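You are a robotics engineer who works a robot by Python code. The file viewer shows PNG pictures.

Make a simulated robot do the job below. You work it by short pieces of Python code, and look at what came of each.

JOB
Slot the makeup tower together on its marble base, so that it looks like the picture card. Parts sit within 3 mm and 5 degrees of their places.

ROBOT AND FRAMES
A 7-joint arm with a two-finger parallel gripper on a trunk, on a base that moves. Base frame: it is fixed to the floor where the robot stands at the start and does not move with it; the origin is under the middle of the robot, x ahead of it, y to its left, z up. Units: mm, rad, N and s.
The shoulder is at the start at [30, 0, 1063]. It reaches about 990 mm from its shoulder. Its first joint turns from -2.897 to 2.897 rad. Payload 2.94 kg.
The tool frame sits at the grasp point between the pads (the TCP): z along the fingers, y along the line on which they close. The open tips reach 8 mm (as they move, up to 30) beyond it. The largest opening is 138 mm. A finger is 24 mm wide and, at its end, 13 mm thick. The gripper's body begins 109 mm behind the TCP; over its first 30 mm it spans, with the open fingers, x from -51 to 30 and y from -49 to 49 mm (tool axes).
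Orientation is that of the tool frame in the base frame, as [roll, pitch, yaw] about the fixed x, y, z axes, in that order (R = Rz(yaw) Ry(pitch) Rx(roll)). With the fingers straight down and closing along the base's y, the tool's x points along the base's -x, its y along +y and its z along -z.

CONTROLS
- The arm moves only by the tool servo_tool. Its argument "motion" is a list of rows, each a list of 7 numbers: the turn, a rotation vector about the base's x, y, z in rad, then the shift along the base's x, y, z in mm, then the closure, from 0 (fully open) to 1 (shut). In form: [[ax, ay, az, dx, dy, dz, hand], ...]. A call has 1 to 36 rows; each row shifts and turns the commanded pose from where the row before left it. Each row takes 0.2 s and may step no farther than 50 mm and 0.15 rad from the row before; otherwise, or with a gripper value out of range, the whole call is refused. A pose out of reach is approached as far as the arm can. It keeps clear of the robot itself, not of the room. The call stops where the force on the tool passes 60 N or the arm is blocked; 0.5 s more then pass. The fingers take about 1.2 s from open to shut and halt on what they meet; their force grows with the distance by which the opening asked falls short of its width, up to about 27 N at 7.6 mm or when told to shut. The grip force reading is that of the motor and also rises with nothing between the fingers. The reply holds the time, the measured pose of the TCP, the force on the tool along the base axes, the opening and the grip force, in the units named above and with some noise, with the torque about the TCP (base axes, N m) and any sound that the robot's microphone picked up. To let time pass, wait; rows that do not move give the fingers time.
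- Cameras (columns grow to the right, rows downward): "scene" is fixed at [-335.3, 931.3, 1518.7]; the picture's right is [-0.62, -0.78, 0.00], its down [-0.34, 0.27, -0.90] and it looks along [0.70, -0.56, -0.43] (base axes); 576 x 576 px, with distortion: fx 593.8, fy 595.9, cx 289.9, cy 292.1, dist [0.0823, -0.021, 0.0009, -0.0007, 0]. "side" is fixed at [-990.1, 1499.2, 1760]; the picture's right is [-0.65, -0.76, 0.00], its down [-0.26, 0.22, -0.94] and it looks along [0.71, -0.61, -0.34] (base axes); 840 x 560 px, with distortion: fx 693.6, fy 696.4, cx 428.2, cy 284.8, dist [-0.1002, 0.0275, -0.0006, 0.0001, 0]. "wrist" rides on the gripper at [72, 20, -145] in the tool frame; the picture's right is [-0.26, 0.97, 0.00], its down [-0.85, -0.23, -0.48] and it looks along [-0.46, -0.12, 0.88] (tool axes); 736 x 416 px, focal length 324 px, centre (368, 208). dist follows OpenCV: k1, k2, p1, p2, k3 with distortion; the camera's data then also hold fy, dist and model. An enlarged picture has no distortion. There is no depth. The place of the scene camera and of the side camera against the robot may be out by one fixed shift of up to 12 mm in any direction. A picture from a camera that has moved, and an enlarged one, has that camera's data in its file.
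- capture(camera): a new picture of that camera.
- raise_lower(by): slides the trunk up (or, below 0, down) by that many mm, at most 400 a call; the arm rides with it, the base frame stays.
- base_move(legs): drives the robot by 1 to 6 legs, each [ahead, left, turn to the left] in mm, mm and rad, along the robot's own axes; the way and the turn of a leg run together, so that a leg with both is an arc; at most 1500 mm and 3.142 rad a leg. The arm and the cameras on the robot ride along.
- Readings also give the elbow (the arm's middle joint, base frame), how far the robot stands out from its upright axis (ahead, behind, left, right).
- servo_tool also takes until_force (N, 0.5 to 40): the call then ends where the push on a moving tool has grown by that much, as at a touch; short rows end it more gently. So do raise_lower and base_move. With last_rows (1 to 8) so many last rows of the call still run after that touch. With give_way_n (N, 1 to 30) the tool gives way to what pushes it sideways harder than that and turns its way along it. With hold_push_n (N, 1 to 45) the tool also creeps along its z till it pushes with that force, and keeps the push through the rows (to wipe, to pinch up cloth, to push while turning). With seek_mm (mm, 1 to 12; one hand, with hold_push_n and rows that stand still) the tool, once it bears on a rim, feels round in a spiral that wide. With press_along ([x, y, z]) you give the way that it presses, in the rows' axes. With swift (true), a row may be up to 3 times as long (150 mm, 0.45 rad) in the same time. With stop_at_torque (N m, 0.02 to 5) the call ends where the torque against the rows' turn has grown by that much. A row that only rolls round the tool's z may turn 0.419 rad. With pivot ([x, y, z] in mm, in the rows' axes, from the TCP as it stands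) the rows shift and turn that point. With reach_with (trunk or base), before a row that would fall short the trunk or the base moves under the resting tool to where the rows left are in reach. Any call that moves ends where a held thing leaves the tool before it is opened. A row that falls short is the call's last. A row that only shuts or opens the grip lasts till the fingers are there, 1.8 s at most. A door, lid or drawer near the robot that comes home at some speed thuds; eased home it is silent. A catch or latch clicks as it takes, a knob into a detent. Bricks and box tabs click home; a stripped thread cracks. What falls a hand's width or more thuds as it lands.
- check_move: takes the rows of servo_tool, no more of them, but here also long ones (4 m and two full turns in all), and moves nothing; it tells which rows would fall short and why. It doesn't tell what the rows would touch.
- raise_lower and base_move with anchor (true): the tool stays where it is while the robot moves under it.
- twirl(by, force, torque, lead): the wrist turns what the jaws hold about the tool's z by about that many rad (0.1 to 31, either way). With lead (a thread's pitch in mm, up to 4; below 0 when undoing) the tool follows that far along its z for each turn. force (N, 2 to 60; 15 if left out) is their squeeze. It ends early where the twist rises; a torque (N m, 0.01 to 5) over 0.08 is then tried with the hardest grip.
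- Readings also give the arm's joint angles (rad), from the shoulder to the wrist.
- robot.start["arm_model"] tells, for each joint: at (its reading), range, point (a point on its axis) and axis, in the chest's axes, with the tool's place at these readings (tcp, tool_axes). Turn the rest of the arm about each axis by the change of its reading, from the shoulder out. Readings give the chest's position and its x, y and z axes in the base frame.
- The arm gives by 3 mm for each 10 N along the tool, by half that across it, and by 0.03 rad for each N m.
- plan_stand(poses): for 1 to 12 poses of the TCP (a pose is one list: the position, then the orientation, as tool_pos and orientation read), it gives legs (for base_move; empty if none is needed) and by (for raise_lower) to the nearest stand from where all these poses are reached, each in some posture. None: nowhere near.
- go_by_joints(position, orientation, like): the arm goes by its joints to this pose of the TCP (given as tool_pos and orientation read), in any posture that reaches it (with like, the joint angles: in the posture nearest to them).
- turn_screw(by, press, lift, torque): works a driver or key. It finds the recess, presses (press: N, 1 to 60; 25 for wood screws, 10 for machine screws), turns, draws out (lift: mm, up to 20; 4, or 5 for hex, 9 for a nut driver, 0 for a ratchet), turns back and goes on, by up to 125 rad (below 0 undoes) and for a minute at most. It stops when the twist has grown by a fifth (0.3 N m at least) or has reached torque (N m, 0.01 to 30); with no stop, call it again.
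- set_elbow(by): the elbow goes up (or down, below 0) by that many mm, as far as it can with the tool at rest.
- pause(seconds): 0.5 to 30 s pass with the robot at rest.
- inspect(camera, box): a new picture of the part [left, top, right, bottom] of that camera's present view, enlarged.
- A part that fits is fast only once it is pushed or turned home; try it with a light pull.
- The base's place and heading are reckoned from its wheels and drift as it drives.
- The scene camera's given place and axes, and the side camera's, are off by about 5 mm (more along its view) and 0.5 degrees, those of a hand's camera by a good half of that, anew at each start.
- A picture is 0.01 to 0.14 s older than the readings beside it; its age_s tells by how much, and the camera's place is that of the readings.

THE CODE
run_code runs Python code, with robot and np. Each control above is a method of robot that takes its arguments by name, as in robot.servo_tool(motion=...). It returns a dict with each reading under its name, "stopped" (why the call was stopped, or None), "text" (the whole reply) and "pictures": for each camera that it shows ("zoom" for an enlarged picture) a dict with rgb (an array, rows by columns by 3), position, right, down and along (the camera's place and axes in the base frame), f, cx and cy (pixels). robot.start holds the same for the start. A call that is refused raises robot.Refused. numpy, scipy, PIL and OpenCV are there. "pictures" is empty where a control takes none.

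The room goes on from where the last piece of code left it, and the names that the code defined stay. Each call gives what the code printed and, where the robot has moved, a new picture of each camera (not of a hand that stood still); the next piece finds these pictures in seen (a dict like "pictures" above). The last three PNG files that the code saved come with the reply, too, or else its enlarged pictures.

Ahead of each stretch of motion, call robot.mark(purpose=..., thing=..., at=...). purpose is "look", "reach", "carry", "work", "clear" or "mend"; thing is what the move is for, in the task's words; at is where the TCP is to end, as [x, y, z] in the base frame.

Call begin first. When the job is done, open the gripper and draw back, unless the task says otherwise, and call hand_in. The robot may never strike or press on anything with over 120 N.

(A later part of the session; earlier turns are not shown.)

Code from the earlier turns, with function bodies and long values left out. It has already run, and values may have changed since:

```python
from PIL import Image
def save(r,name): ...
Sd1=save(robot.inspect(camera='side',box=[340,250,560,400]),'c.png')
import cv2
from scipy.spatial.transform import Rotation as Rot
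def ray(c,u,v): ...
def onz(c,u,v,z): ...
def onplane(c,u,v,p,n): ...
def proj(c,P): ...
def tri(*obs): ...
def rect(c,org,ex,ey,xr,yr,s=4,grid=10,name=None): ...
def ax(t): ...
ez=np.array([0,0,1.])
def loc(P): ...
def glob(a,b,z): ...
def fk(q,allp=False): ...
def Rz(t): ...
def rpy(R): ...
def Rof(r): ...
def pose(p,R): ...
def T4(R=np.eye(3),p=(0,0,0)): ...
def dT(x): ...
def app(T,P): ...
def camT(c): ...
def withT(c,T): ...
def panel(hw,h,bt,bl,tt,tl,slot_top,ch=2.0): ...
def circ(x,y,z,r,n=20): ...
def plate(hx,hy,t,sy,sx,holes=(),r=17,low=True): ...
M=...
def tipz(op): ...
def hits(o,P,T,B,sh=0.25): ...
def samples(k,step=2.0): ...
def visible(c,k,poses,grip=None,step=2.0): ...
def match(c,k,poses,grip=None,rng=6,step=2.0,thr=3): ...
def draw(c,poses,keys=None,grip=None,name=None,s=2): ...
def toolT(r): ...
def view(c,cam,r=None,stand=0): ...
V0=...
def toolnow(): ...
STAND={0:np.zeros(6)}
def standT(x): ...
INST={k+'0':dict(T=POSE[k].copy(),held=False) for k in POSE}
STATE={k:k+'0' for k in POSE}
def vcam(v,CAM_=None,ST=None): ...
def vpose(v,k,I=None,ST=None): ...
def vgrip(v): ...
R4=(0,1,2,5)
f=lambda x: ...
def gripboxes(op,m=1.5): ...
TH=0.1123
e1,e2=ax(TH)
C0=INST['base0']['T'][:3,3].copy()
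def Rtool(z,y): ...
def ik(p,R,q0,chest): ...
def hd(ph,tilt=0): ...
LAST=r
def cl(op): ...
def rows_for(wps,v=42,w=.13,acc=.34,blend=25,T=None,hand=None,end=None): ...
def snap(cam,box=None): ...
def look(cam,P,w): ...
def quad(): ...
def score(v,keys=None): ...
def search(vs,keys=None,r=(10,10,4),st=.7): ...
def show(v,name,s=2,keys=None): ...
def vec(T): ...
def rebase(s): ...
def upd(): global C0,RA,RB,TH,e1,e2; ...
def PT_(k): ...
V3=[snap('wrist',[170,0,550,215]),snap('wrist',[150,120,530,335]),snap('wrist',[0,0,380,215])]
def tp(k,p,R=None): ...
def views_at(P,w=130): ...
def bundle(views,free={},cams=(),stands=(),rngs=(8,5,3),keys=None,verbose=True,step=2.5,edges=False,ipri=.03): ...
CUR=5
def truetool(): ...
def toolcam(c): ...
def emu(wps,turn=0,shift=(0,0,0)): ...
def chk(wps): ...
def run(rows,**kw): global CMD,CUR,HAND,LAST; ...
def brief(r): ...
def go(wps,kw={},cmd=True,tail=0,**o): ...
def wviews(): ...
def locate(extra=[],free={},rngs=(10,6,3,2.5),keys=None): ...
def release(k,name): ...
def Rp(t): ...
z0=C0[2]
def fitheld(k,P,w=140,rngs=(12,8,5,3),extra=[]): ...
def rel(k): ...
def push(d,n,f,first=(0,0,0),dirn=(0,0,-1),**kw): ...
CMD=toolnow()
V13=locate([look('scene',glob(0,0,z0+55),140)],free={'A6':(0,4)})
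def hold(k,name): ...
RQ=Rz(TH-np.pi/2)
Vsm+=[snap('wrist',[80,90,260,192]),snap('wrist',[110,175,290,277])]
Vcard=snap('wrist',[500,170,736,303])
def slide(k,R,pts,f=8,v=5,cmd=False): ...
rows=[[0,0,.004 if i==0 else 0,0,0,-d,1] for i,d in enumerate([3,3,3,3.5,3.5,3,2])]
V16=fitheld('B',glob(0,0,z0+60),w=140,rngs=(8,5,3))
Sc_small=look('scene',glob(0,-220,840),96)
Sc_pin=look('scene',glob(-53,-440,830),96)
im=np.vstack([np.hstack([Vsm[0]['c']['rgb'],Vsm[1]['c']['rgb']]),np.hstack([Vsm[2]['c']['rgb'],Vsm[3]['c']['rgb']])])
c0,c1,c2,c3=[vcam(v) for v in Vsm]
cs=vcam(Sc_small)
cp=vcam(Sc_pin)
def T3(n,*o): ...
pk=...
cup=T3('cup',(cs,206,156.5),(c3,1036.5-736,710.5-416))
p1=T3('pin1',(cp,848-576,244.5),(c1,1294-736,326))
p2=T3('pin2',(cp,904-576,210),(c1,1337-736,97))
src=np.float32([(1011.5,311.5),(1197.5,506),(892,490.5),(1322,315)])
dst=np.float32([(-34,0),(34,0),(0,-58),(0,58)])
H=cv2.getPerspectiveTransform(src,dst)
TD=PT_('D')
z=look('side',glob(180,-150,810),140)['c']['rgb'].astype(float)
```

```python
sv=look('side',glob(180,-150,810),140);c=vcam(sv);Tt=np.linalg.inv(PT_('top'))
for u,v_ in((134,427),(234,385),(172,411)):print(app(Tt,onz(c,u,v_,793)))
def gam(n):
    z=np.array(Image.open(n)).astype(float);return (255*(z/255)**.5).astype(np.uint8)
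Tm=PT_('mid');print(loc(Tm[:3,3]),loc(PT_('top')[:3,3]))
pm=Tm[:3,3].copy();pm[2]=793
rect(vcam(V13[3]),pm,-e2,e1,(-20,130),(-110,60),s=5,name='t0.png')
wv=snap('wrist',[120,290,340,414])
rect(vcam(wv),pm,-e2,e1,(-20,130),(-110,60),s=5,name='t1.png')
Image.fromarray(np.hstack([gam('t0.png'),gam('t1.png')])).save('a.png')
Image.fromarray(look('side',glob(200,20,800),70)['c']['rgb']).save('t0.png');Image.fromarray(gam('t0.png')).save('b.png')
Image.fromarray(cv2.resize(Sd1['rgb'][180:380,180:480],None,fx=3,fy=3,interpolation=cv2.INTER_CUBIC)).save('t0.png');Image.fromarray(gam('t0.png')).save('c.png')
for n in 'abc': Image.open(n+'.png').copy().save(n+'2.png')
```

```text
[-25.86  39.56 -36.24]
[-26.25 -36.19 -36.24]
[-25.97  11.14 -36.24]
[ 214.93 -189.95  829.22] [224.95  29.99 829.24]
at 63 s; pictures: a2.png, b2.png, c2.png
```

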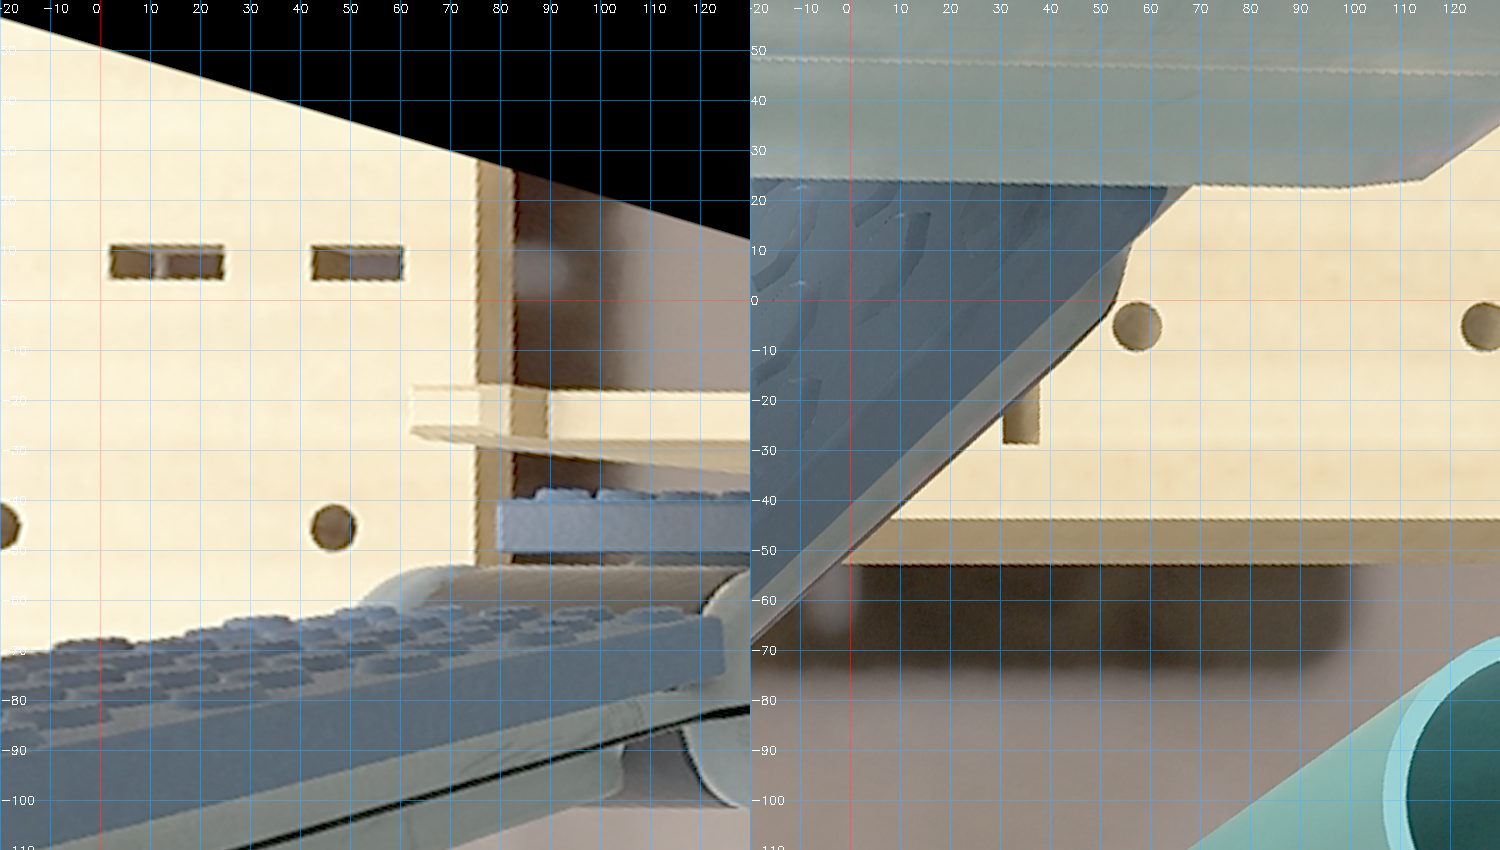

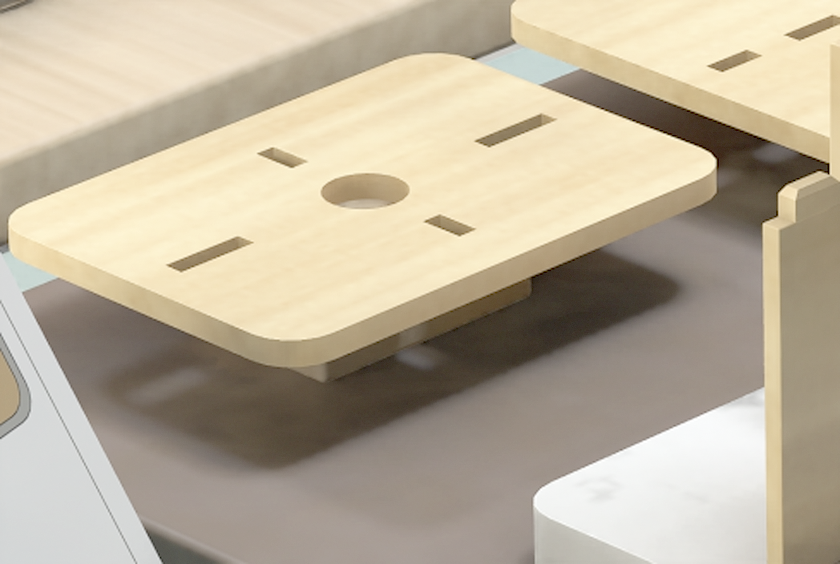

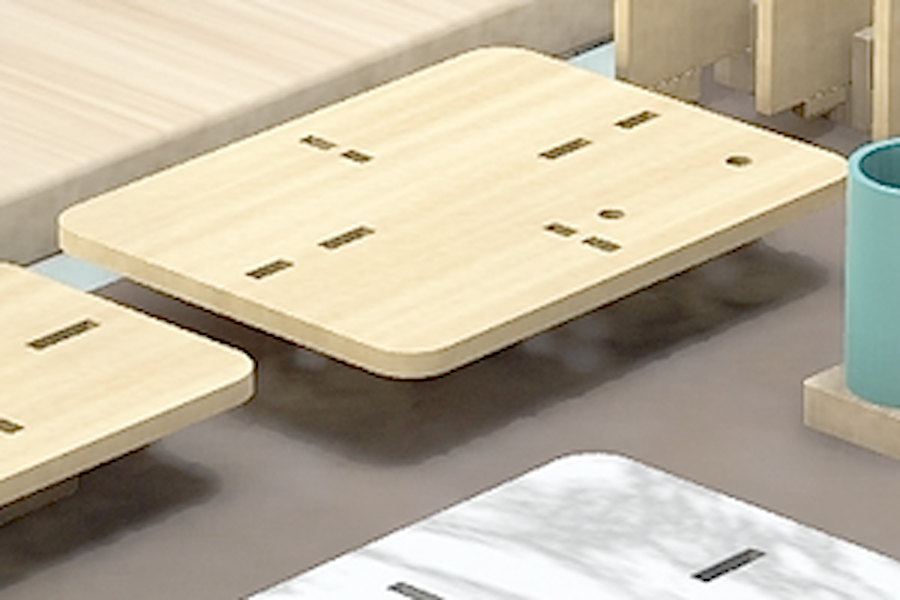

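```python
ph=np.radians(19);tau=.105
def hd(ph,tilt=0): return (np.cos(ph)*e1+np.sin(ph)*e2)*np.cos(tilt)-ez*np.sin(tilt)
Rs=Rtool(hd(ph,tau),ez)
tipP=glob(135,-263,836)+hd(ph)*41
pS=tipP-hd(ph,tau)*30
preS=pS-hd(ph)*52+[0,0,1];hiS=pS-hd(ph)*52+[0,0,95]
CH=np.array([138.3,-302,1063.9])
T=truetool();q0=np.array(LAST['joint angles'])
qa,e=ik(T[:3,3]+[0,0,75],T[:3,:3],q0,CH);print(qa,e)
Rhi=Rtool(hd(ph,.35),ez)
qb,e=ik(hiS,Rhi,np.array([-.5,.5,0,2.4,0,-1.,1.57]),CH);print(qb,e)
OB={'tower':[(-85,-110,793),(85,110,918)],'cup':[(25,-244,793),(74,-196,877)],'pink':[(-66,-263,793),(-34,-177,834)],'pins':[(-57,-467,793),(-43,-409,854)],'C':[(122,-480,793),(148,-370,891)],'D':[(215,-504,793),(235,-346,914)],'mat':[(-112,-600,700),(340,700,793)],'cupped':[(22,-247,793),(77,-193,807)]}
def gpts(op):
    B=list(gripboxes(op,0))+[np.array([(50,-4,-182),(103,46,-132)])];B[1]=np.array([(-45,-45,-315),(45,45,-190)])
    return np.concatenate([np.stack(np.meshgrid(*[np.linspace(l,h,max(2,int((h-l)/12)+1)) for l,h in zip(*b)]),-1).reshape(-1,3) for b in B])
def clear(p,R,op):
    W=gpts(op)@R.T+p;d=W-C0;L=np.c_[d@e1,d@e2,W[:,2]]
    return {k:int(np.linalg.norm(np.maximum(0,np.maximum(np.array(lo)-L,L-np.array(hi))),axis=1).min()) for k,(lo,hi) in OB.items()}
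for f in np.linspace(0,1,9):
    p,R=fk(qa+(qb-qa)*f);print(loc(p+CH),clear(p+CH,R,42))
q=qb
for p,R in((hiS,Rhi),(preS,Rs),(pS,Rs),(pS+[0,0,100],Rtool(hd(ph),ez)),(pS-215*e1+190*e2+[0,0,100],Rtool(hd(ph),ez)),(pS-215*e1+190*e2+[0,0,73],Rtool(hd(ph,-.03),ez)),(pS-215*e1+190*e2+[0,0,73]-55*hd(ph),Rtool(hd(ph),ez))):
    q,e=ik(p,R,q,CH);print(q,round(e,1),clear(p,R,42))
```

```text
[-0.84  0.67  0.29  1.22 -0.17  1.27  1.02] 0.00035578277831612955
[-0.52  0.46  0.    2.57  0.09 -1.11  1.56] 0.00032964976799537064
[-21.8   -1.08 982.55] {'tower': 34, 'cup': 181, 'pink': 185, 'pins': 387, 'C': 364, 'D': 382, 'mat': 159, 'cupped': 217}
[  6.85   1.42 942.9 ] {'tower': 0, 'cup': 167, 'pink': 170, 'pins': 383, 'C': 346, 'D': 349, 'mat': 114, 'cupped': 192}
[ 34.64  -6.65 911.73] {'tower': 0, 'cup': 150, 'pink': 159, 'pins': 361, 'C': 305, 'D': 311, 'mat': 79, 'cupped': 172}
[ 60.77 -26.1  889.87] {'tower': 0, 'cup': 116, 'pink': 144, 'pins': 321, 'C': 262, 'D': 273, 'mat': 54, 'cupped': 144}
[ 83.74 -57.33 877.92] {'tower': 0, 'cup': 73, 'pink': 119, 'pins': 270, 'C': 217, 'D': 237, 'mat': 39, 'cupped': 111}
[101.4  -99.96 876.27] {'tower': 0, 'cup': 41, 'pink': 92, 'pins': 215, 'C': 174, 'D': 207, 'mat': 37, 'cupped': 76}
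[ 111.11 -152.59  885.13] {'tower': 32, 'cup': 3, 'pink': 82, 'pins': 162, 'C': 135, 'D': 184, 'mat': 46, 'cupped': 55}
[ 110.19 -212.63  904.51] {'tower': 75, 'cup': 0, 'pink': 81, 'pins': 118, 'C': 112, 'D': 152, 'mat': 66, 'cupped': 62}
[  96.39 -276.29  934.14] {'tower': 123, 'cup': 29, 'pink': 93, 'pins': 89, 'C': 81, 'D': 111, 'mat': 98, 'cupped': 91}
[-0.52  0.46  0.    2.57  0.09 -1.11  1.56] 0.0 {'tower': 123, 'cup': 29, 'pink': 93, 'pins': 89, 'C': 81, 'D': 111, 'mat': 98, 'cupped': 91}
[-0.53  1.06 -0.    2.41  0.09 -1.79  1.6 ] 0.0 {'tower': 110, 'cup': 22, 'pink': 16, 'pins': 23, 'C': 81, 'D': 108, 'mat': 8, 'cupped': 19}
[-0.53  1.03 -0.01  2.28  0.08 -1.63  1.59] 0.0 {'tower': 93, 'cup': 20, 'pink': 16, 'pins': 30, 'C': 63, 'D': 92, 'mat': 7, 'cupped': 18}
[-0.53  0.8  -0.01  2.39  0.08 -1.61  1.58] 0.0 {'tower': 96, 'cup': 25, 'pink': 60, 'pins': 50, 'C': 67, 'D': 92, 'mat': 96, 'cupped': 84}
[-1.    0.9   0.5   2.35  0.86 -1.89  1.35] 0.0 {'tower': 0, 'cup': 142, 'pink': 106, 'pins': 275, 'C': 339, 'D': 373, 'mat': 105, 'cupped': 166}
[-1.03  1.    0.45  2.3   0.83 -1.96  1.4 ] 0.0 {'tower': 0, 'cup': 139, 'pink': 93, 'pins': 273, 'C': 338, 'D': 372, 'mat': 77, 'cupped': 152}
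[-1.14  1.    0.49  2.38  1.   -2.01  1.49] 0.0 {'tower': 4, 'cup': 156, 'pink': 97, 'pins': 280, 'C': 351, 'D': 398, 'mat': 80, 'cupped': 168}
at 63 s; pictures: none, as the robot has not moved
```

```python
for lift,zz,tl in((100,1000,.65),(110,1020,.7)):
    pa=T[:3,3]+[0,0,lift]+25*e1-50*e2
    qa,e=ik(pa,T[:3,:3],q0,CH)
    hiS=pS-hd(ph)*35;hiS[2]=zz;Rhi=Rtool(hd(ph,tl),ez)
    qb,e=ik(hiS,Rhi,np.array([-.5,.5,0,2.4,0,-1.,1.57]),CH);print(qa,qb,e)
    for f in np.linspace(0,1,7):
        p,R=fk(qa+(qb-qa)*f);c_=clear(p+CH,R,42);print(loc(p+CH),min(c_.items(),key=lambda x:x[1]))
path=[(hiS,Rhi),(preS+[0,0,70]+4*hd(ph),Rtool(hd(ph,.3),ez)),(preS+[0,0,6],Rs)]
rows=rows_for([(p,R,.7) for p,R in path[1:]],T=T4(Rhi,hiS),v=25,blend=15);q=qb;p,R=hiS,Rhi
for w in rows:
    p=p+w[3:6];R=Rot.from_rotvec(w[:3]).as_matrix()@R;q,e=ik(p,R,q,CH);print(q,round(e,1),sorted(clear(p,R,42).items(),key=lambda x:x[1])[:3])
```

```text
[-0.74  0.59  0.29  1.28 -0.15  1.29  0.92] [-0.57  0.12 -0.06  2.35  0.19 -0.25  1.43] 0.0026001748077258886
[   3.2   -51.08 1007.55] ('tower', 59)
[ 25.79 -59.55 990.79] ('tower', 37)
[ 49.74 -78.2  980.23] ('tower', 22)
[  73.51 -108.31  976.22] ('tower', 18)
[  94.44 -150.74  978.64] ('tower', 42)
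[ 108.83 -205.39  986.9 ] ('cup', 69)
[ 112.46 -270.76 1000.  ] ('cup', 87)
[-0.74  0.59  0.29  1.26 -0.15  1.31  0.92] [-0.73  0.07 -0.22  2.29  0.37 -0.1   1.26] 0.010954869900778536
[   3.2   -51.08 1017.55] ('tower', 69)
[  18.96  -56.45 1004.87] ('tower', 52)
[ 39.18 -72.22 998.09] ('tower', 41)
[  62.48 -100.29  997.37] ('tower', 37)
[  85.76 -142.45 1001.98] ('tower', 53)
[ 104.32 -199.59 1010.31] ('cup', 90)
[ 112.47 -270.76 1020.  ] ('cup', 105)
[-0.68  0.08 -0.17  2.32  0.26 -0.15  1.36] 0.0 [('cup', 100), ('C', 118), ('D', 129)]
[-0.64  0.11 -0.13  2.37  0.15 -0.28  1.47] 0.0 [('cup', 88), ('C', 109), ('D', 123)]
[-0.62  0.19 -0.11  2.44  0.1  -0.51  1.54] 0.0 [('cup', 70), ('C', 97), ('D', 116)]
[-0.61  0.3  -0.1   2.5   0.08 -0.76  1.57] 0.0 [('cup', 48), ('C', 86), ('cupped', 111)]
[-0.61  0.44 -0.09  2.54  0.07 -1.02  1.6 ] 0.0 [('cup', 29), ('C', 81), ('cupped', 90)]
[-0.61  0.61 -0.08  2.54  0.08 -1.27  1.62] 0.0 [('cup', 22), ('pins', 63), ('pink', 65)]
[-0.61  0.77 -0.08  2.52  0.09 -1.48  1.64] 0.0 [('cup', 23), ('pins', 34), ('pink', 38)]
[-0.61  0.91 -0.07  2.48  0.11 -1.65  1.65] 0.0 [('cup', 23), ('pins', 24), ('pink', 25)]
[-0.6   1.   -0.06  2.44  0.12 -1.74  1.66] 0.0 [('mat', 19), ('cupped', 20), ('cup', 21)]
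[-0.6   1.04 -0.06  2.42  0.12 -1.78  1.66] 0.0 [('mat', 14), ('cupped', 19), ('cup', 22)]
at 63 s; pictures: none, as the robot has not moved
```

```python
pa=T[:3,3]+[0,0,120]+40*e1-75*e2
qa,e=ik(pa,T[:3,:3],q0,CH)
hiS=pS-hd(ph)*25;hiS[2]=1010;Rhi=Rtool(hd(ph,.45),ez)
qb,e=ik(hiS,Rhi,np.array([-.5,.3,0,2.4,0,-.6,1.57]),CH);print(qb,e)
cm=min(min(clear(fk(qa+(qb-qa)*f)[0]+CH,fk(qa+(qb-qa)*f)[1],42).values()) for f in np.linspace(0,1,15));print(cm)
assert cm>30 and e<.5
robot.mark(purpose='clear',thing='short lower panel',at=pa.tolist())
run([[0,0,0,0,0,3.5,1],[0,0,0,0,0,0,cl(24)]])
INST['B2']=dict(T=T4(RQ,C0),held=False);STATE['B']='B2'
go([(T[:3,3]+[0,0,60],T[:3,:3],cl(30)),(pa,T[:3,:3],cl(42))],blend=20)
def byj(p,R,like):
    global LAST,CMD,CUR
    X=np.linalg.inv(standT(STAND[CUR]))@T4(R,p)
    r=robot.go_by_joints(position=X[:3,3].tolist(),orientation=rpy(X[:3,:3]).tolist(),like=[float(x) for x in like]);LAST=r;brief(r);CMD=toolnow() if r['stopped'] else X
    n=max(STAND)+1;STAND[n]=STAND[CUR].copy();CUR=n;print(loc(truetool()[:3,3]));return r
q1=np.array(LAST['joint angles'])
cm=min(min(clear(fk(q1+(qb-q1)*f)[0]+CH,fk(q1+(qb-q1)*f)[1],42).values()) for f in np.linspace(0,1,15));print(cm);assert cm>25
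robot.mark(purpose='reach',thing='middle shelf',at=pS.tolist())
byj(hiS,Rhi,qb)
V17=locate([look('scene',glob(0,0,z0+55),140)],free={'A6':(0,4),'B2':(0,4)},rngs=(12,8,5,3));rel('A');rel('B')
show(V17[1],'a.png');show(V17[3],'b.png');
```

```text
[-0.53  0.17 -0.01  2.44  0.11 -0.59  1.51] 0.0005216495638397948
13
Traceback (most recent call last):
  File "code52", line 7, in <module>
    assert cm>30 and e<.5
           ^^^^^^^^^^^^^^
AssertionError
at 63 s; pictures: none, as the robot has not moved
```

```python
def jclear(q1,q2,op): 
    return min(min(clear(fk(q1+(q2-q1)*f)[0]+CH,fk(q1+(q2-q1)*f)[1],op).values()) for f in np.linspace(0,1,15))
pa=T[:3,3]+[0,0,115]+75*e1-140*e2
qa,e=ik(pa,T[:3,:3],q0,CH);cm=jclear(qa,qb,42);print(cm,min(fk(qa+(qb-qa)*f)[0][2]+CH[2] for f in np.linspace(0,1,15)))
assert cm>30
robot.mark(purpose='clear',thing='short lower panel',at=pa.tolist())
run([[0,0,0,0,0,3.5,1],[0,0,0,0,0,0,cl(24)]])
INST['B2']=dict(T=T4(RQ,C0),held=False);STATE['B']='B2'
go([(T[:3,3]+[0,0,65],T[:3,:3],cl(30)),(pa,T[:3,:3],cl(42))],blend=18)
def byj(p,R,like):
    global LAST,CMD,CUR
    X=np.linalg.inv(standT(STAND[CUR]))@T4(R,p)
    r=robot.go_by_joints(position=X[:3,3].tolist(),orientation=rpy(X[:3,:3]).tolist(),like=[float(x) for x in like]);LAST=r;brief(r);CMD=toolnow() if r['stopped'] else X
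    n=max(STAND)+1;STAND[n]=STAND[CUR].copy();CUR=n;print(loc(truetool()[:3,3]));return r
cm=jclear(np.array(LAST['joint angles']),qb,42);print(cm);assert cm>25
robot.mark(purpose='reach',thing='middle shelf',at=pS.tolist())
byj(hiS,Rhi,qb)
V17=locate([look('scene',glob(0,0,z0+55),140)],free={'A6':(0,4),'B2':(0,4)},rngs=(12,8,5,3));rel('A');rel('B')
show(V17[1],'a.png');show(V17[3],'b.png');
```

```text
39 970.3592855950051
t 63.8 | stopped: None | F [-0.4, -0.9, 0.4] M [-0.01, 0.01, -0.03] | open 23.8 0.1 | q [-0.855, 0.749, 0.267, 1.309, -0.195, 1.11, 1.047] | chest [139.0, -301.9, 1062.3]
  meas-cmd [-1.04  1.61  1.88] [ 1.13  1.92 -5.24]
t 66.1 | stopped: None | F [-0.6, -0.8, -0.3] M [0.0, -0.01, -0.01] | open 41.7 0.1 | q [-0.571, 0.52, 0.258, 1.342, -0.113, 1.3, 0.724] | chest [139.0, -301.9, 1062.4]
  meas-cmd [0.21 1.   3.92] [ 1.92  5.02 -0.44]
  err [0.42 0.85 3.59] [ 1.91  5.02 -0.42] loc [  53.71 -140.29 1026.14]
40
t 69.0 | stopped: None | F [0.6, -0.3, 0.6] M [0.0, 0.0, -0.02] | open 41.7 0.0 | q [-0.482, 0.175, 0.038, 2.438, 0.124, -0.595, 1.496] | chest [138.5, -303.5, 1063.9]
[ 122.87 -267.41 1009.86]
wrist 69.0 mid:333/0.09
wrist 69.0 
wrist 69.0 C:37/0.17 D:23/0.24 mid:82/0.17
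wrist 69.0 
scene 69.0 A:239/0.13 B:200/0.27 C:52/0.09 D:52/0.30 base:204/0.07 mid:478/0.07 top:151/0.06
stand 30 [-1.68 -0.91 -0.87] [ 0.91 -0.26  2.14]
A6 [500.89 204.64 808.85] [  2.72   1.63 114.43] [  0.19  -0.53 808.85]
B2 [500.7  204.62 809.11] [   -2.89    -3.24 -1456.67] [ -0.    -0.53 809.11]
tool loc [ 121.06 -267.54 1008.45]
A at [ 0.19 -0.53 -0.26] rot mrad (about a,b,z) [2.81 1.47 0.31]
B at [-0.   -0.53  0.  ] rot mrad (about a,b,z) [-3.97 -0.   -0.  ]
at 69 s; pictures: scene, wrist, side, a.png, b.png
```

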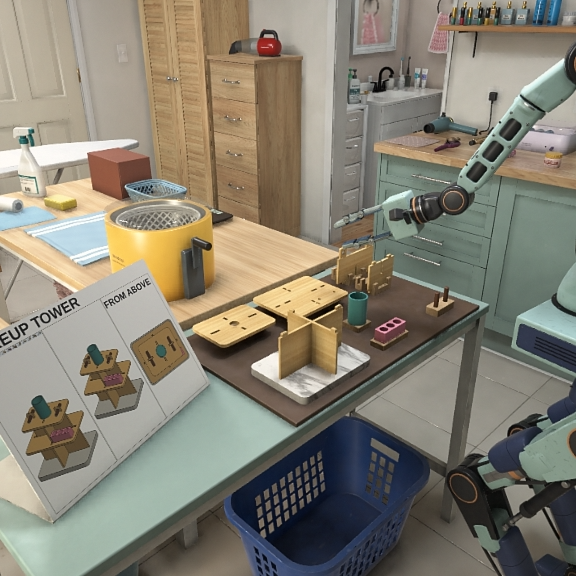

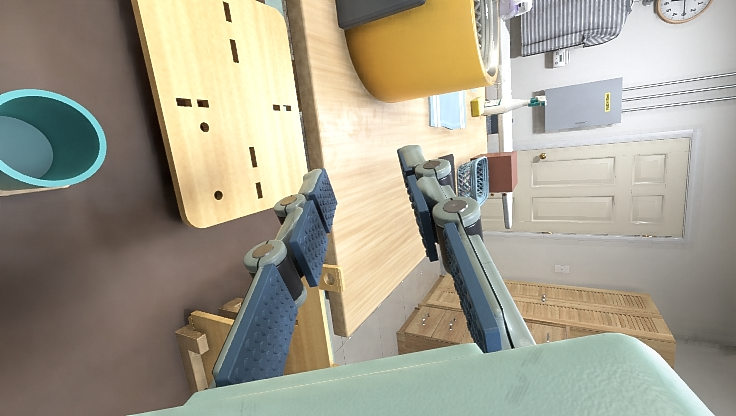

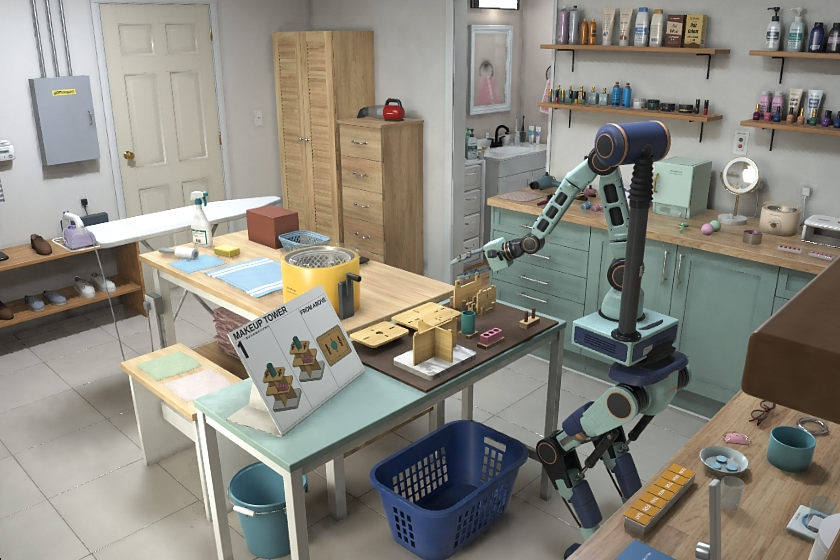

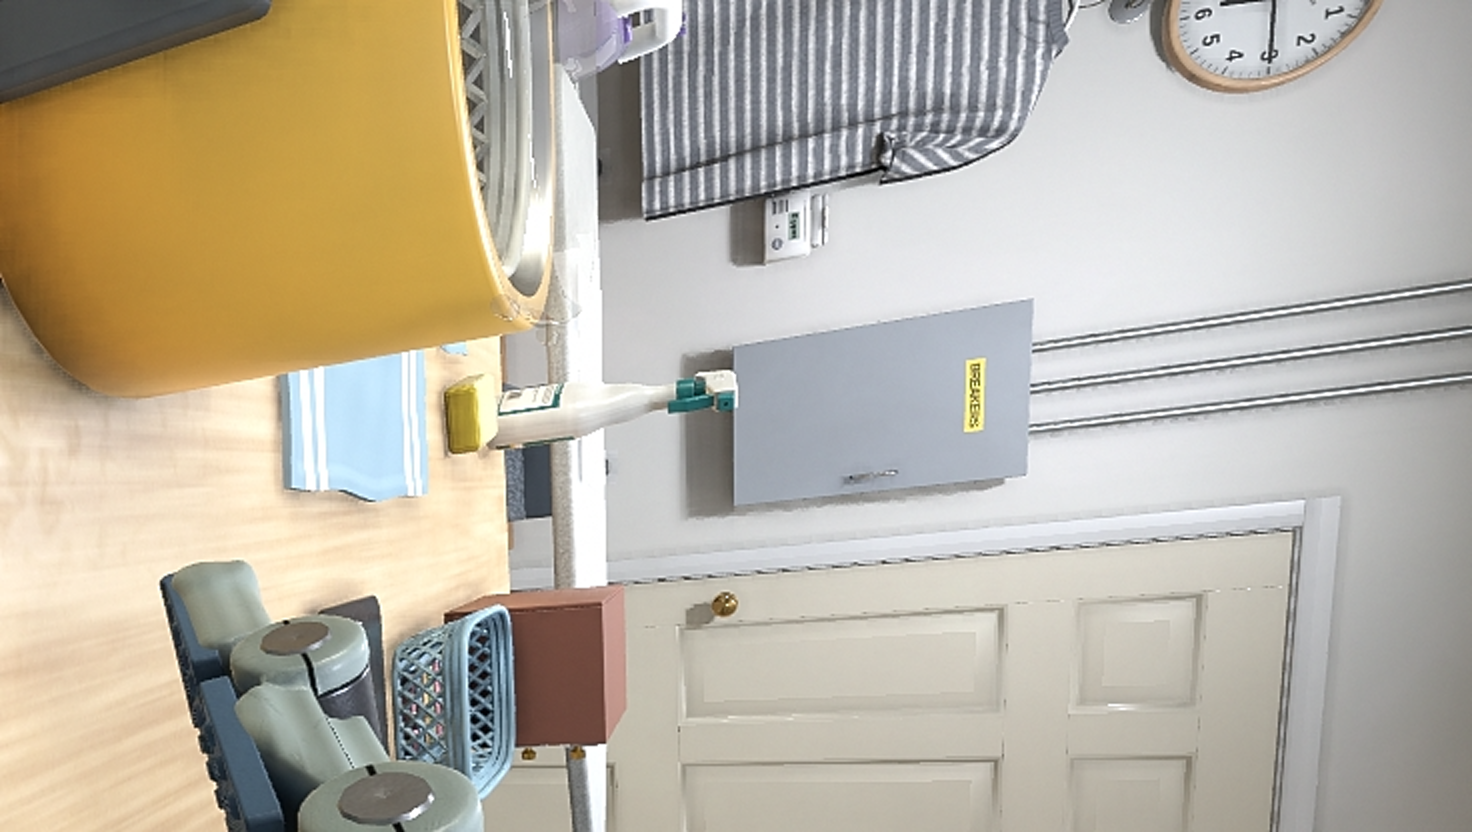

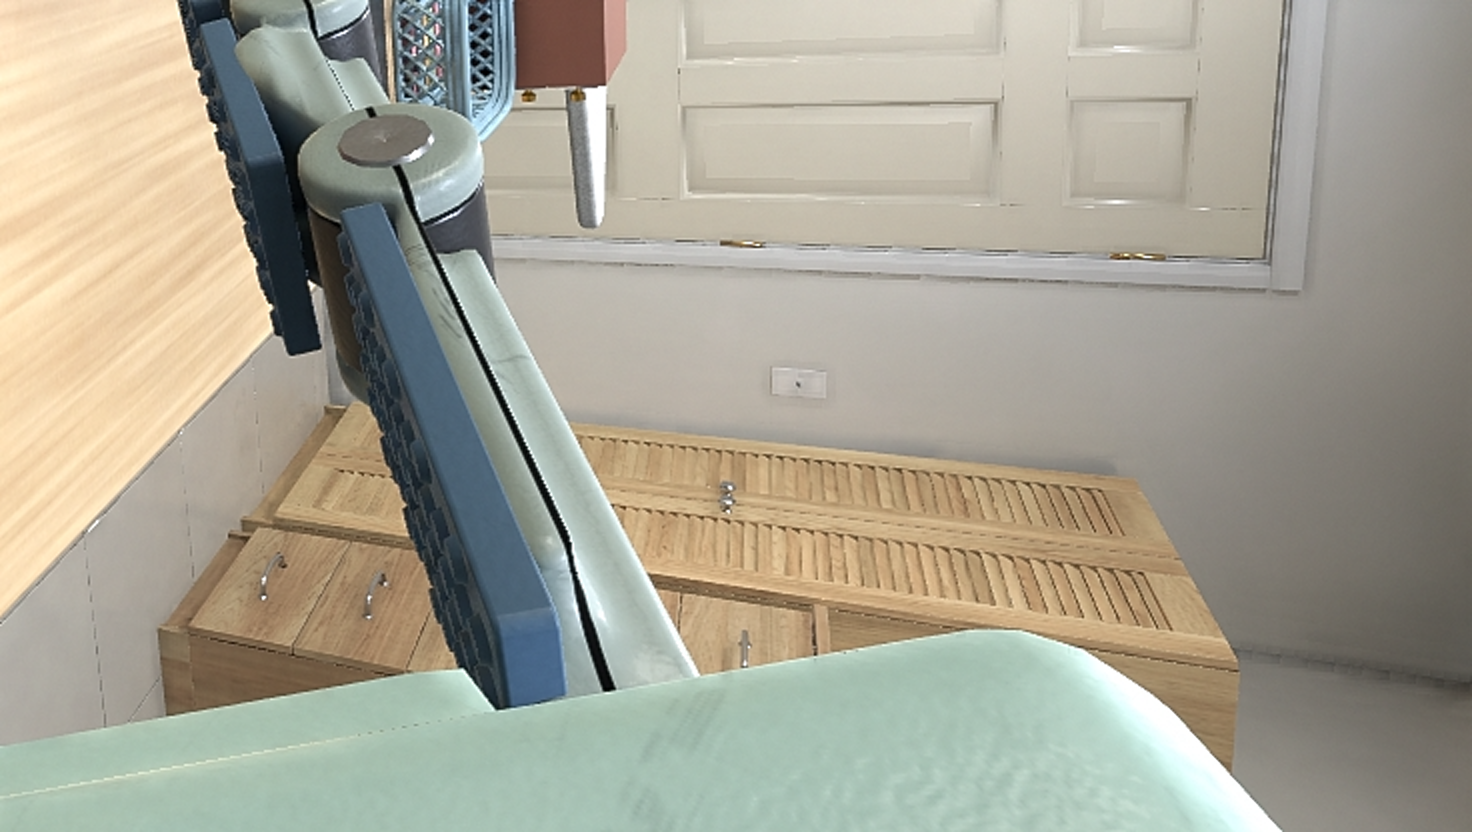

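```python
Rl=Rtool(hd(ph),ez);off=-215*e1+190*e2
wps=[(preS+[0,0,85]+3*hd(ph),Rtool(hd(ph,.28),ez)),(preS+[0,0,9],Rs)]
t_=chk(wps+[(pS,Rs),(pS+[0,0,100],Rl),(pS+off+[0,0,100],Rl),(pS+off+[0,0,73],Rtool(hd(ph,-.03),ez)),(pS+off+[0,0,73]-58*hd(ph),Rl),(pS+off+[0,0,130]-58*hd(ph),Rtool(hd(ph,.2),ez))]);print(t_)
rows=rows_for(wps,T=truetool(),v=22,blend=15);p,R=truetool()[:3,3],truetool()[:3,:3];mc={}
for w in rows:
    p=p+w[3:6];R=Rot.from_rotvec(w[:3]).as_matrix()@R
    for k,x in clear(p,R,42).items():mc[k]=min(x,mc.get(k,999))
print(mc)
assert t_.startswith('every') and min(mc.values())>12
go(wps,v=22,blend=15,end=.18)
V18=locate([look('scene',glob(30,-300,850),150),look('side',glob(30,-300,850),170)],rngs=(12,8,5,3))
show(V18[4],'a.png');show(V18[0],'b.png');
```

```text
every row is in reach
{'tower': 109, 'cup': 21, 'pink': 25, 'pins': 23, 'C': 80, 'D': 106, 'mat': 17, 'cupped': 19}
t 71.9 | stopped: None | F [-0.6, 0.4, -0.2] M [-0.02, -0.05, -0.02] | open 41.7 0.0 | q [-0.513, 1.023, 0.021, 2.426, 0.084, -1.773, 1.58] | chest [138.6, -302.5, 1063.8]
  meas-cmd [-0.81  2.05 -1.66] [3.01 1.44 1.73]
  err [-0.74  2.14 -1.67] [3.69 1.78 1.62] loc [  95.89 -274.08  847.47]
wrist 71.9 mid:90/0.24
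wrist 71.9 mid:89/0.29
wrist 71.9 C:5/0.67 D:21/0.63 mid:58/0.24
wrist 71.9 C:2/0.76 D:49/0.26 mid:63/0.25
scene 71.9 A:104/0.15 B:140/0.27 C:142/0.10 D:247/0.20 base:67/0.09 mid:245/0.08
side 71.9 A:239/0.10 B:184/0.27 C:144/0.12 D:229/0.13 base:152/0.09 mid:355/0.10 top:33/0.16
stand 31 [ 1.33 -2.01 -0.61] [-4.69 -3.95  2.43]
tool loc [  98.79 -275.52  848.14]
at 72 s; pictures: scene, wrist, side, a.png, b.png
```

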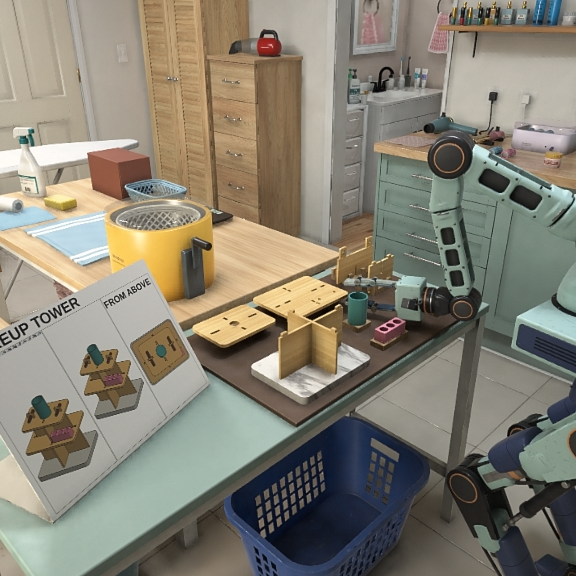

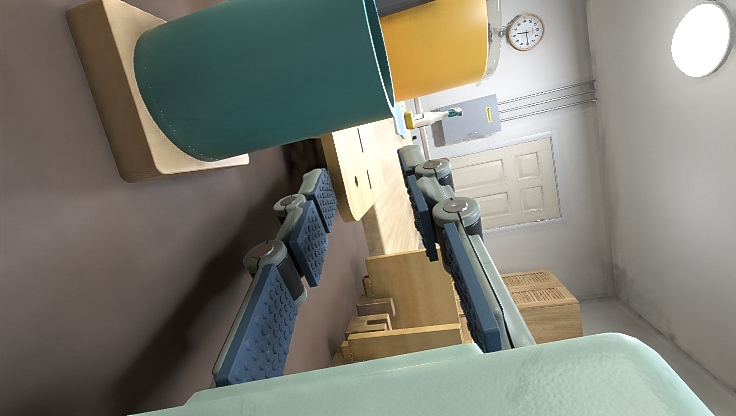

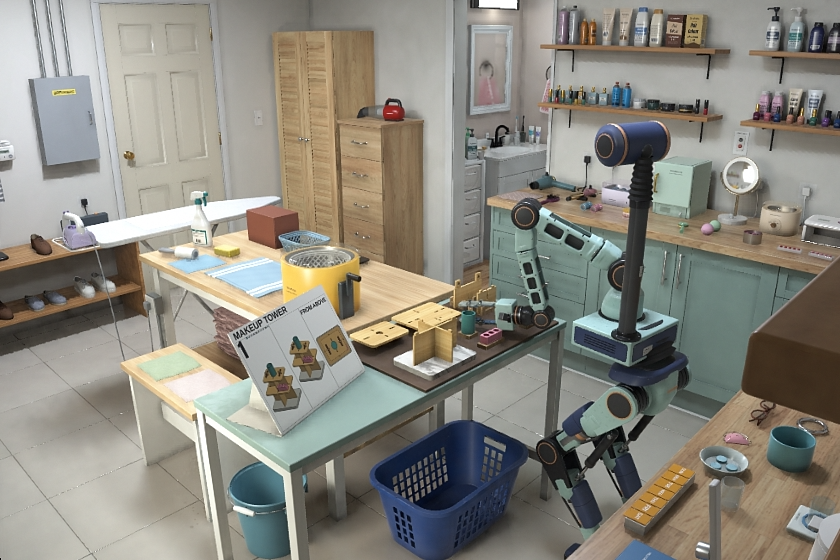

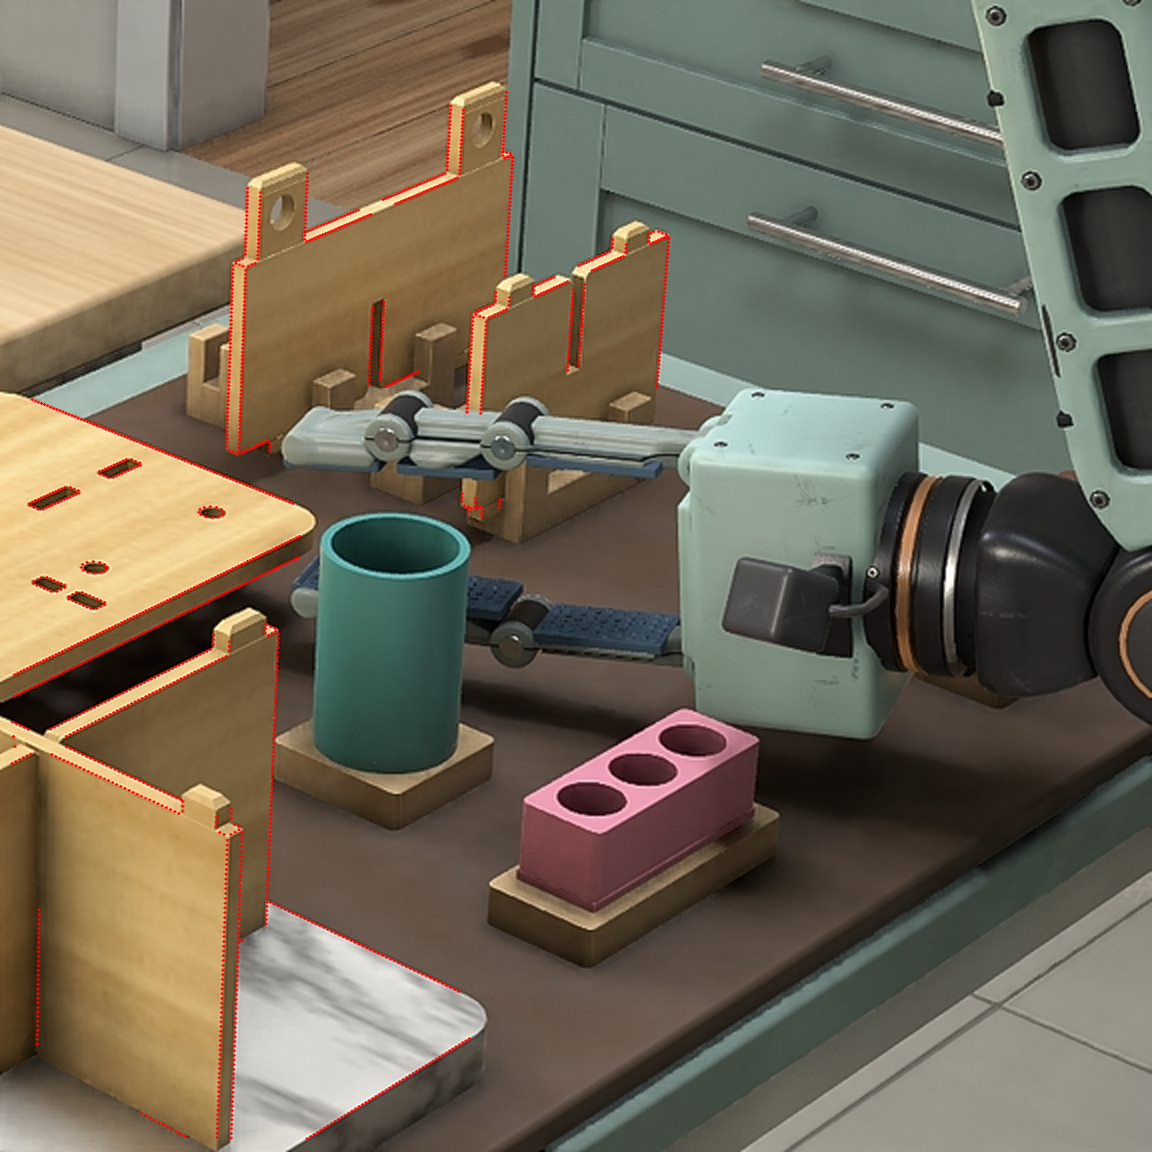

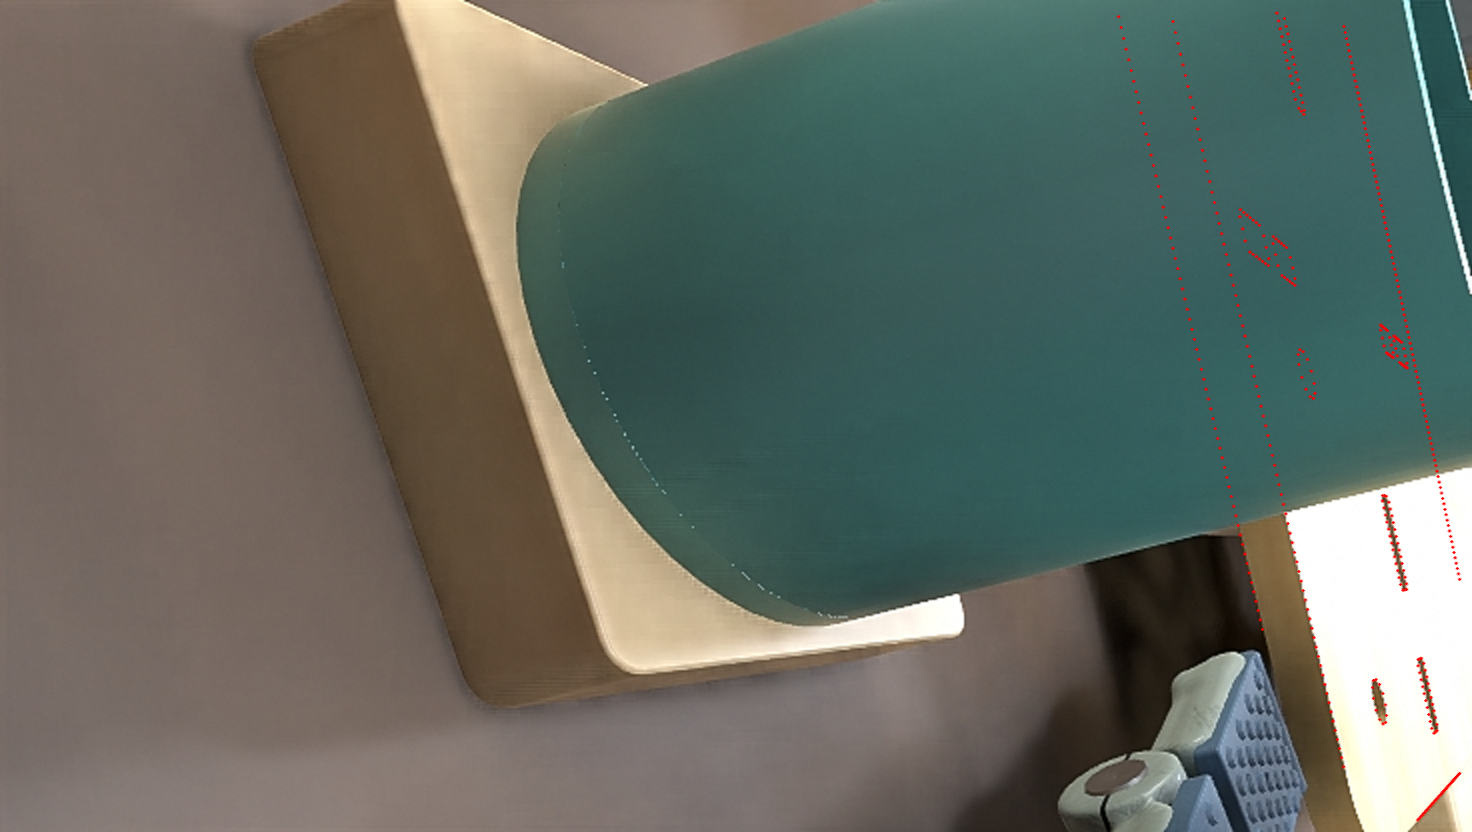

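```python
E=[]
for s in(-1,1):
    E+=[[(s*15,-39,28),(s*15,39,28)],[(-12,s*42,28),(12,s*42,28)]]
for y in(-26,0,26):E+=circ(0,y,28,10.5,16)
M['pink']=dict(E=np.array(E,float),B=np.array([[(-15,-42,0),(15,42,28)]],float))
M['cup']=dict(E=np.array(circ(0,0,70,23.5,30)+circ(0,0,70,20.5,30),float),B=np.array([[(-23.5*np.cos(a),-23.5*np.sin(a),0),(23.5*np.cos(a),23.5*np.sin(a),70)] for a in np.linspace(.12,1.45,8)],float))
INST['pink0']=dict(T=T4(Rz(TH),glob(-50,-220,805)),held=False);INST['cup0']=dict(T=T4(Rz(TH),glob(49.7,-220,805.5)),held=False)
STATE.update(pink='pink0',cup='cup0')
Vs=[Sc_small,Vsm[2],Vsm[3],V17[0],V18[4],V16[3],V16[5]]
for v in Vs+V18:v['st'].update(pink='pink0',cup='cup0')
bundle(Vs,{'pink0':R4,'cup0':(0,1,2)},keys=['pink','cup'],rngs=(5,3))
bundle(V18[:4],{},stands=(CUR,),keys=['mid','C','D'],rngs=(5,3))
T=truetool();Ti=np.linalg.inv(T);cs=vcam(V18[4])
for (u,v_),ex in zip(((387,441),(503,449),(513,647)),([13,35,-6.5],[13,36,-46.5],[13,-35.4,-46.5])):
    print(app(Ti,onplane(cs,u/2+.25,v_/2+.25,app(T,ex),T[:3,0])),ex)
print(loc(T[:3,3]),loc(preS),loc(pS),T[:3,2])
```

```text
scene 62.9 pink:126/0.16 cup:60/0.20
wrist 56.8 pink:126/0.24
wrist 56.8 cup:60/0.23
wrist 69.0 cup:46/0.27
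scene 71.9 pink:126/0.10 cup:60/0.21
wrist 62.9 pink:101/0.11
wrist 62.9 pink:114/0.12 cup:60/0.19
pink0 [475.99 -19.21 805.22] [  0.     0.   114.05] [ -50.04 -220.09  805.22]
cup0 [575.35  -7.81 805.34] [  0.     0.   114.12] [  49.97 -220.07  805.34]
wrist 71.9 mid:87/0.23
wrist 71.9 mid:88/0.29
wrist 71.9 C:4/0.71 D:21/0.63 mid:58/0.24
wrist 71.9 C:2/0.78 D:49/0.27 mid:63/0.28
stand 31 [ 1.35 -2.03 -0.6 ] [-4.53 -3.9   2.51]
[13.   34.84 -8.38] [13, 35, -6.5]
[ 13.    35.8  -48.26] [13, 36, -46.5]
[ 13.   -35.36 -48.64] [13, -35.4, -46.5]
[  98.8  -275.54  848.14] [  96.39 -276.29  840.14] [ 145.56 -259.36  839.14] [ 0.9   0.43 -0.1 ]
at 72 s; pictures: none, as the robot has not moved
```

```python
r=go([(preS+2*hd(ph)+[0,0,-.8],Rs),(pS+[0,0,0.2],Rs)],v=5,w=.02,acc=.6,blend=2,cmd=False,kw=dict(until_force=5))
V19=locate([look('scene',glob(170,-240,830),110)],rngs=(8,5,3),keys=['C','D','cup'])
show(V19[4],'a.png');v=snap('wrist',[200,90,520,271]);show(v,'b.png');
```

```text
t 75.0 | stopped: None | F [0.3, -0.8, 0.4] M [0.06, 0.0, 0.01] | open 41.7 0.1 | q [-0.513, 1.026, 0.005, 2.283, 0.073, -1.632, 1.58] | chest [138.7, -302.5, 1063.7]
  meas-cmd [ 0.13 -0.44 -0.16] [-0.38 -1.65  4.09]
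  err [ 0.92 -2.41  1.59] [-3.39 -3.09  2.36] loc [ 146.2  -261.86  840.93]
wrist 75.0 
wrist 75.0 cup:34/0.32
wrist 75.0 D:16/0.22
wrist 75.0 D:47/0.12
scene 75.0 C:64/0.18 D:203/0.27 cup:60/0.16
stand 32 [ 0.9  -0.86 -0.4 ] [ 1.72 -2.4   1.78]
tool loc [ 145.84 -260.65  840.8 ]
at 75 s; pictures: scene, wrist, side, a.png, b.png
```

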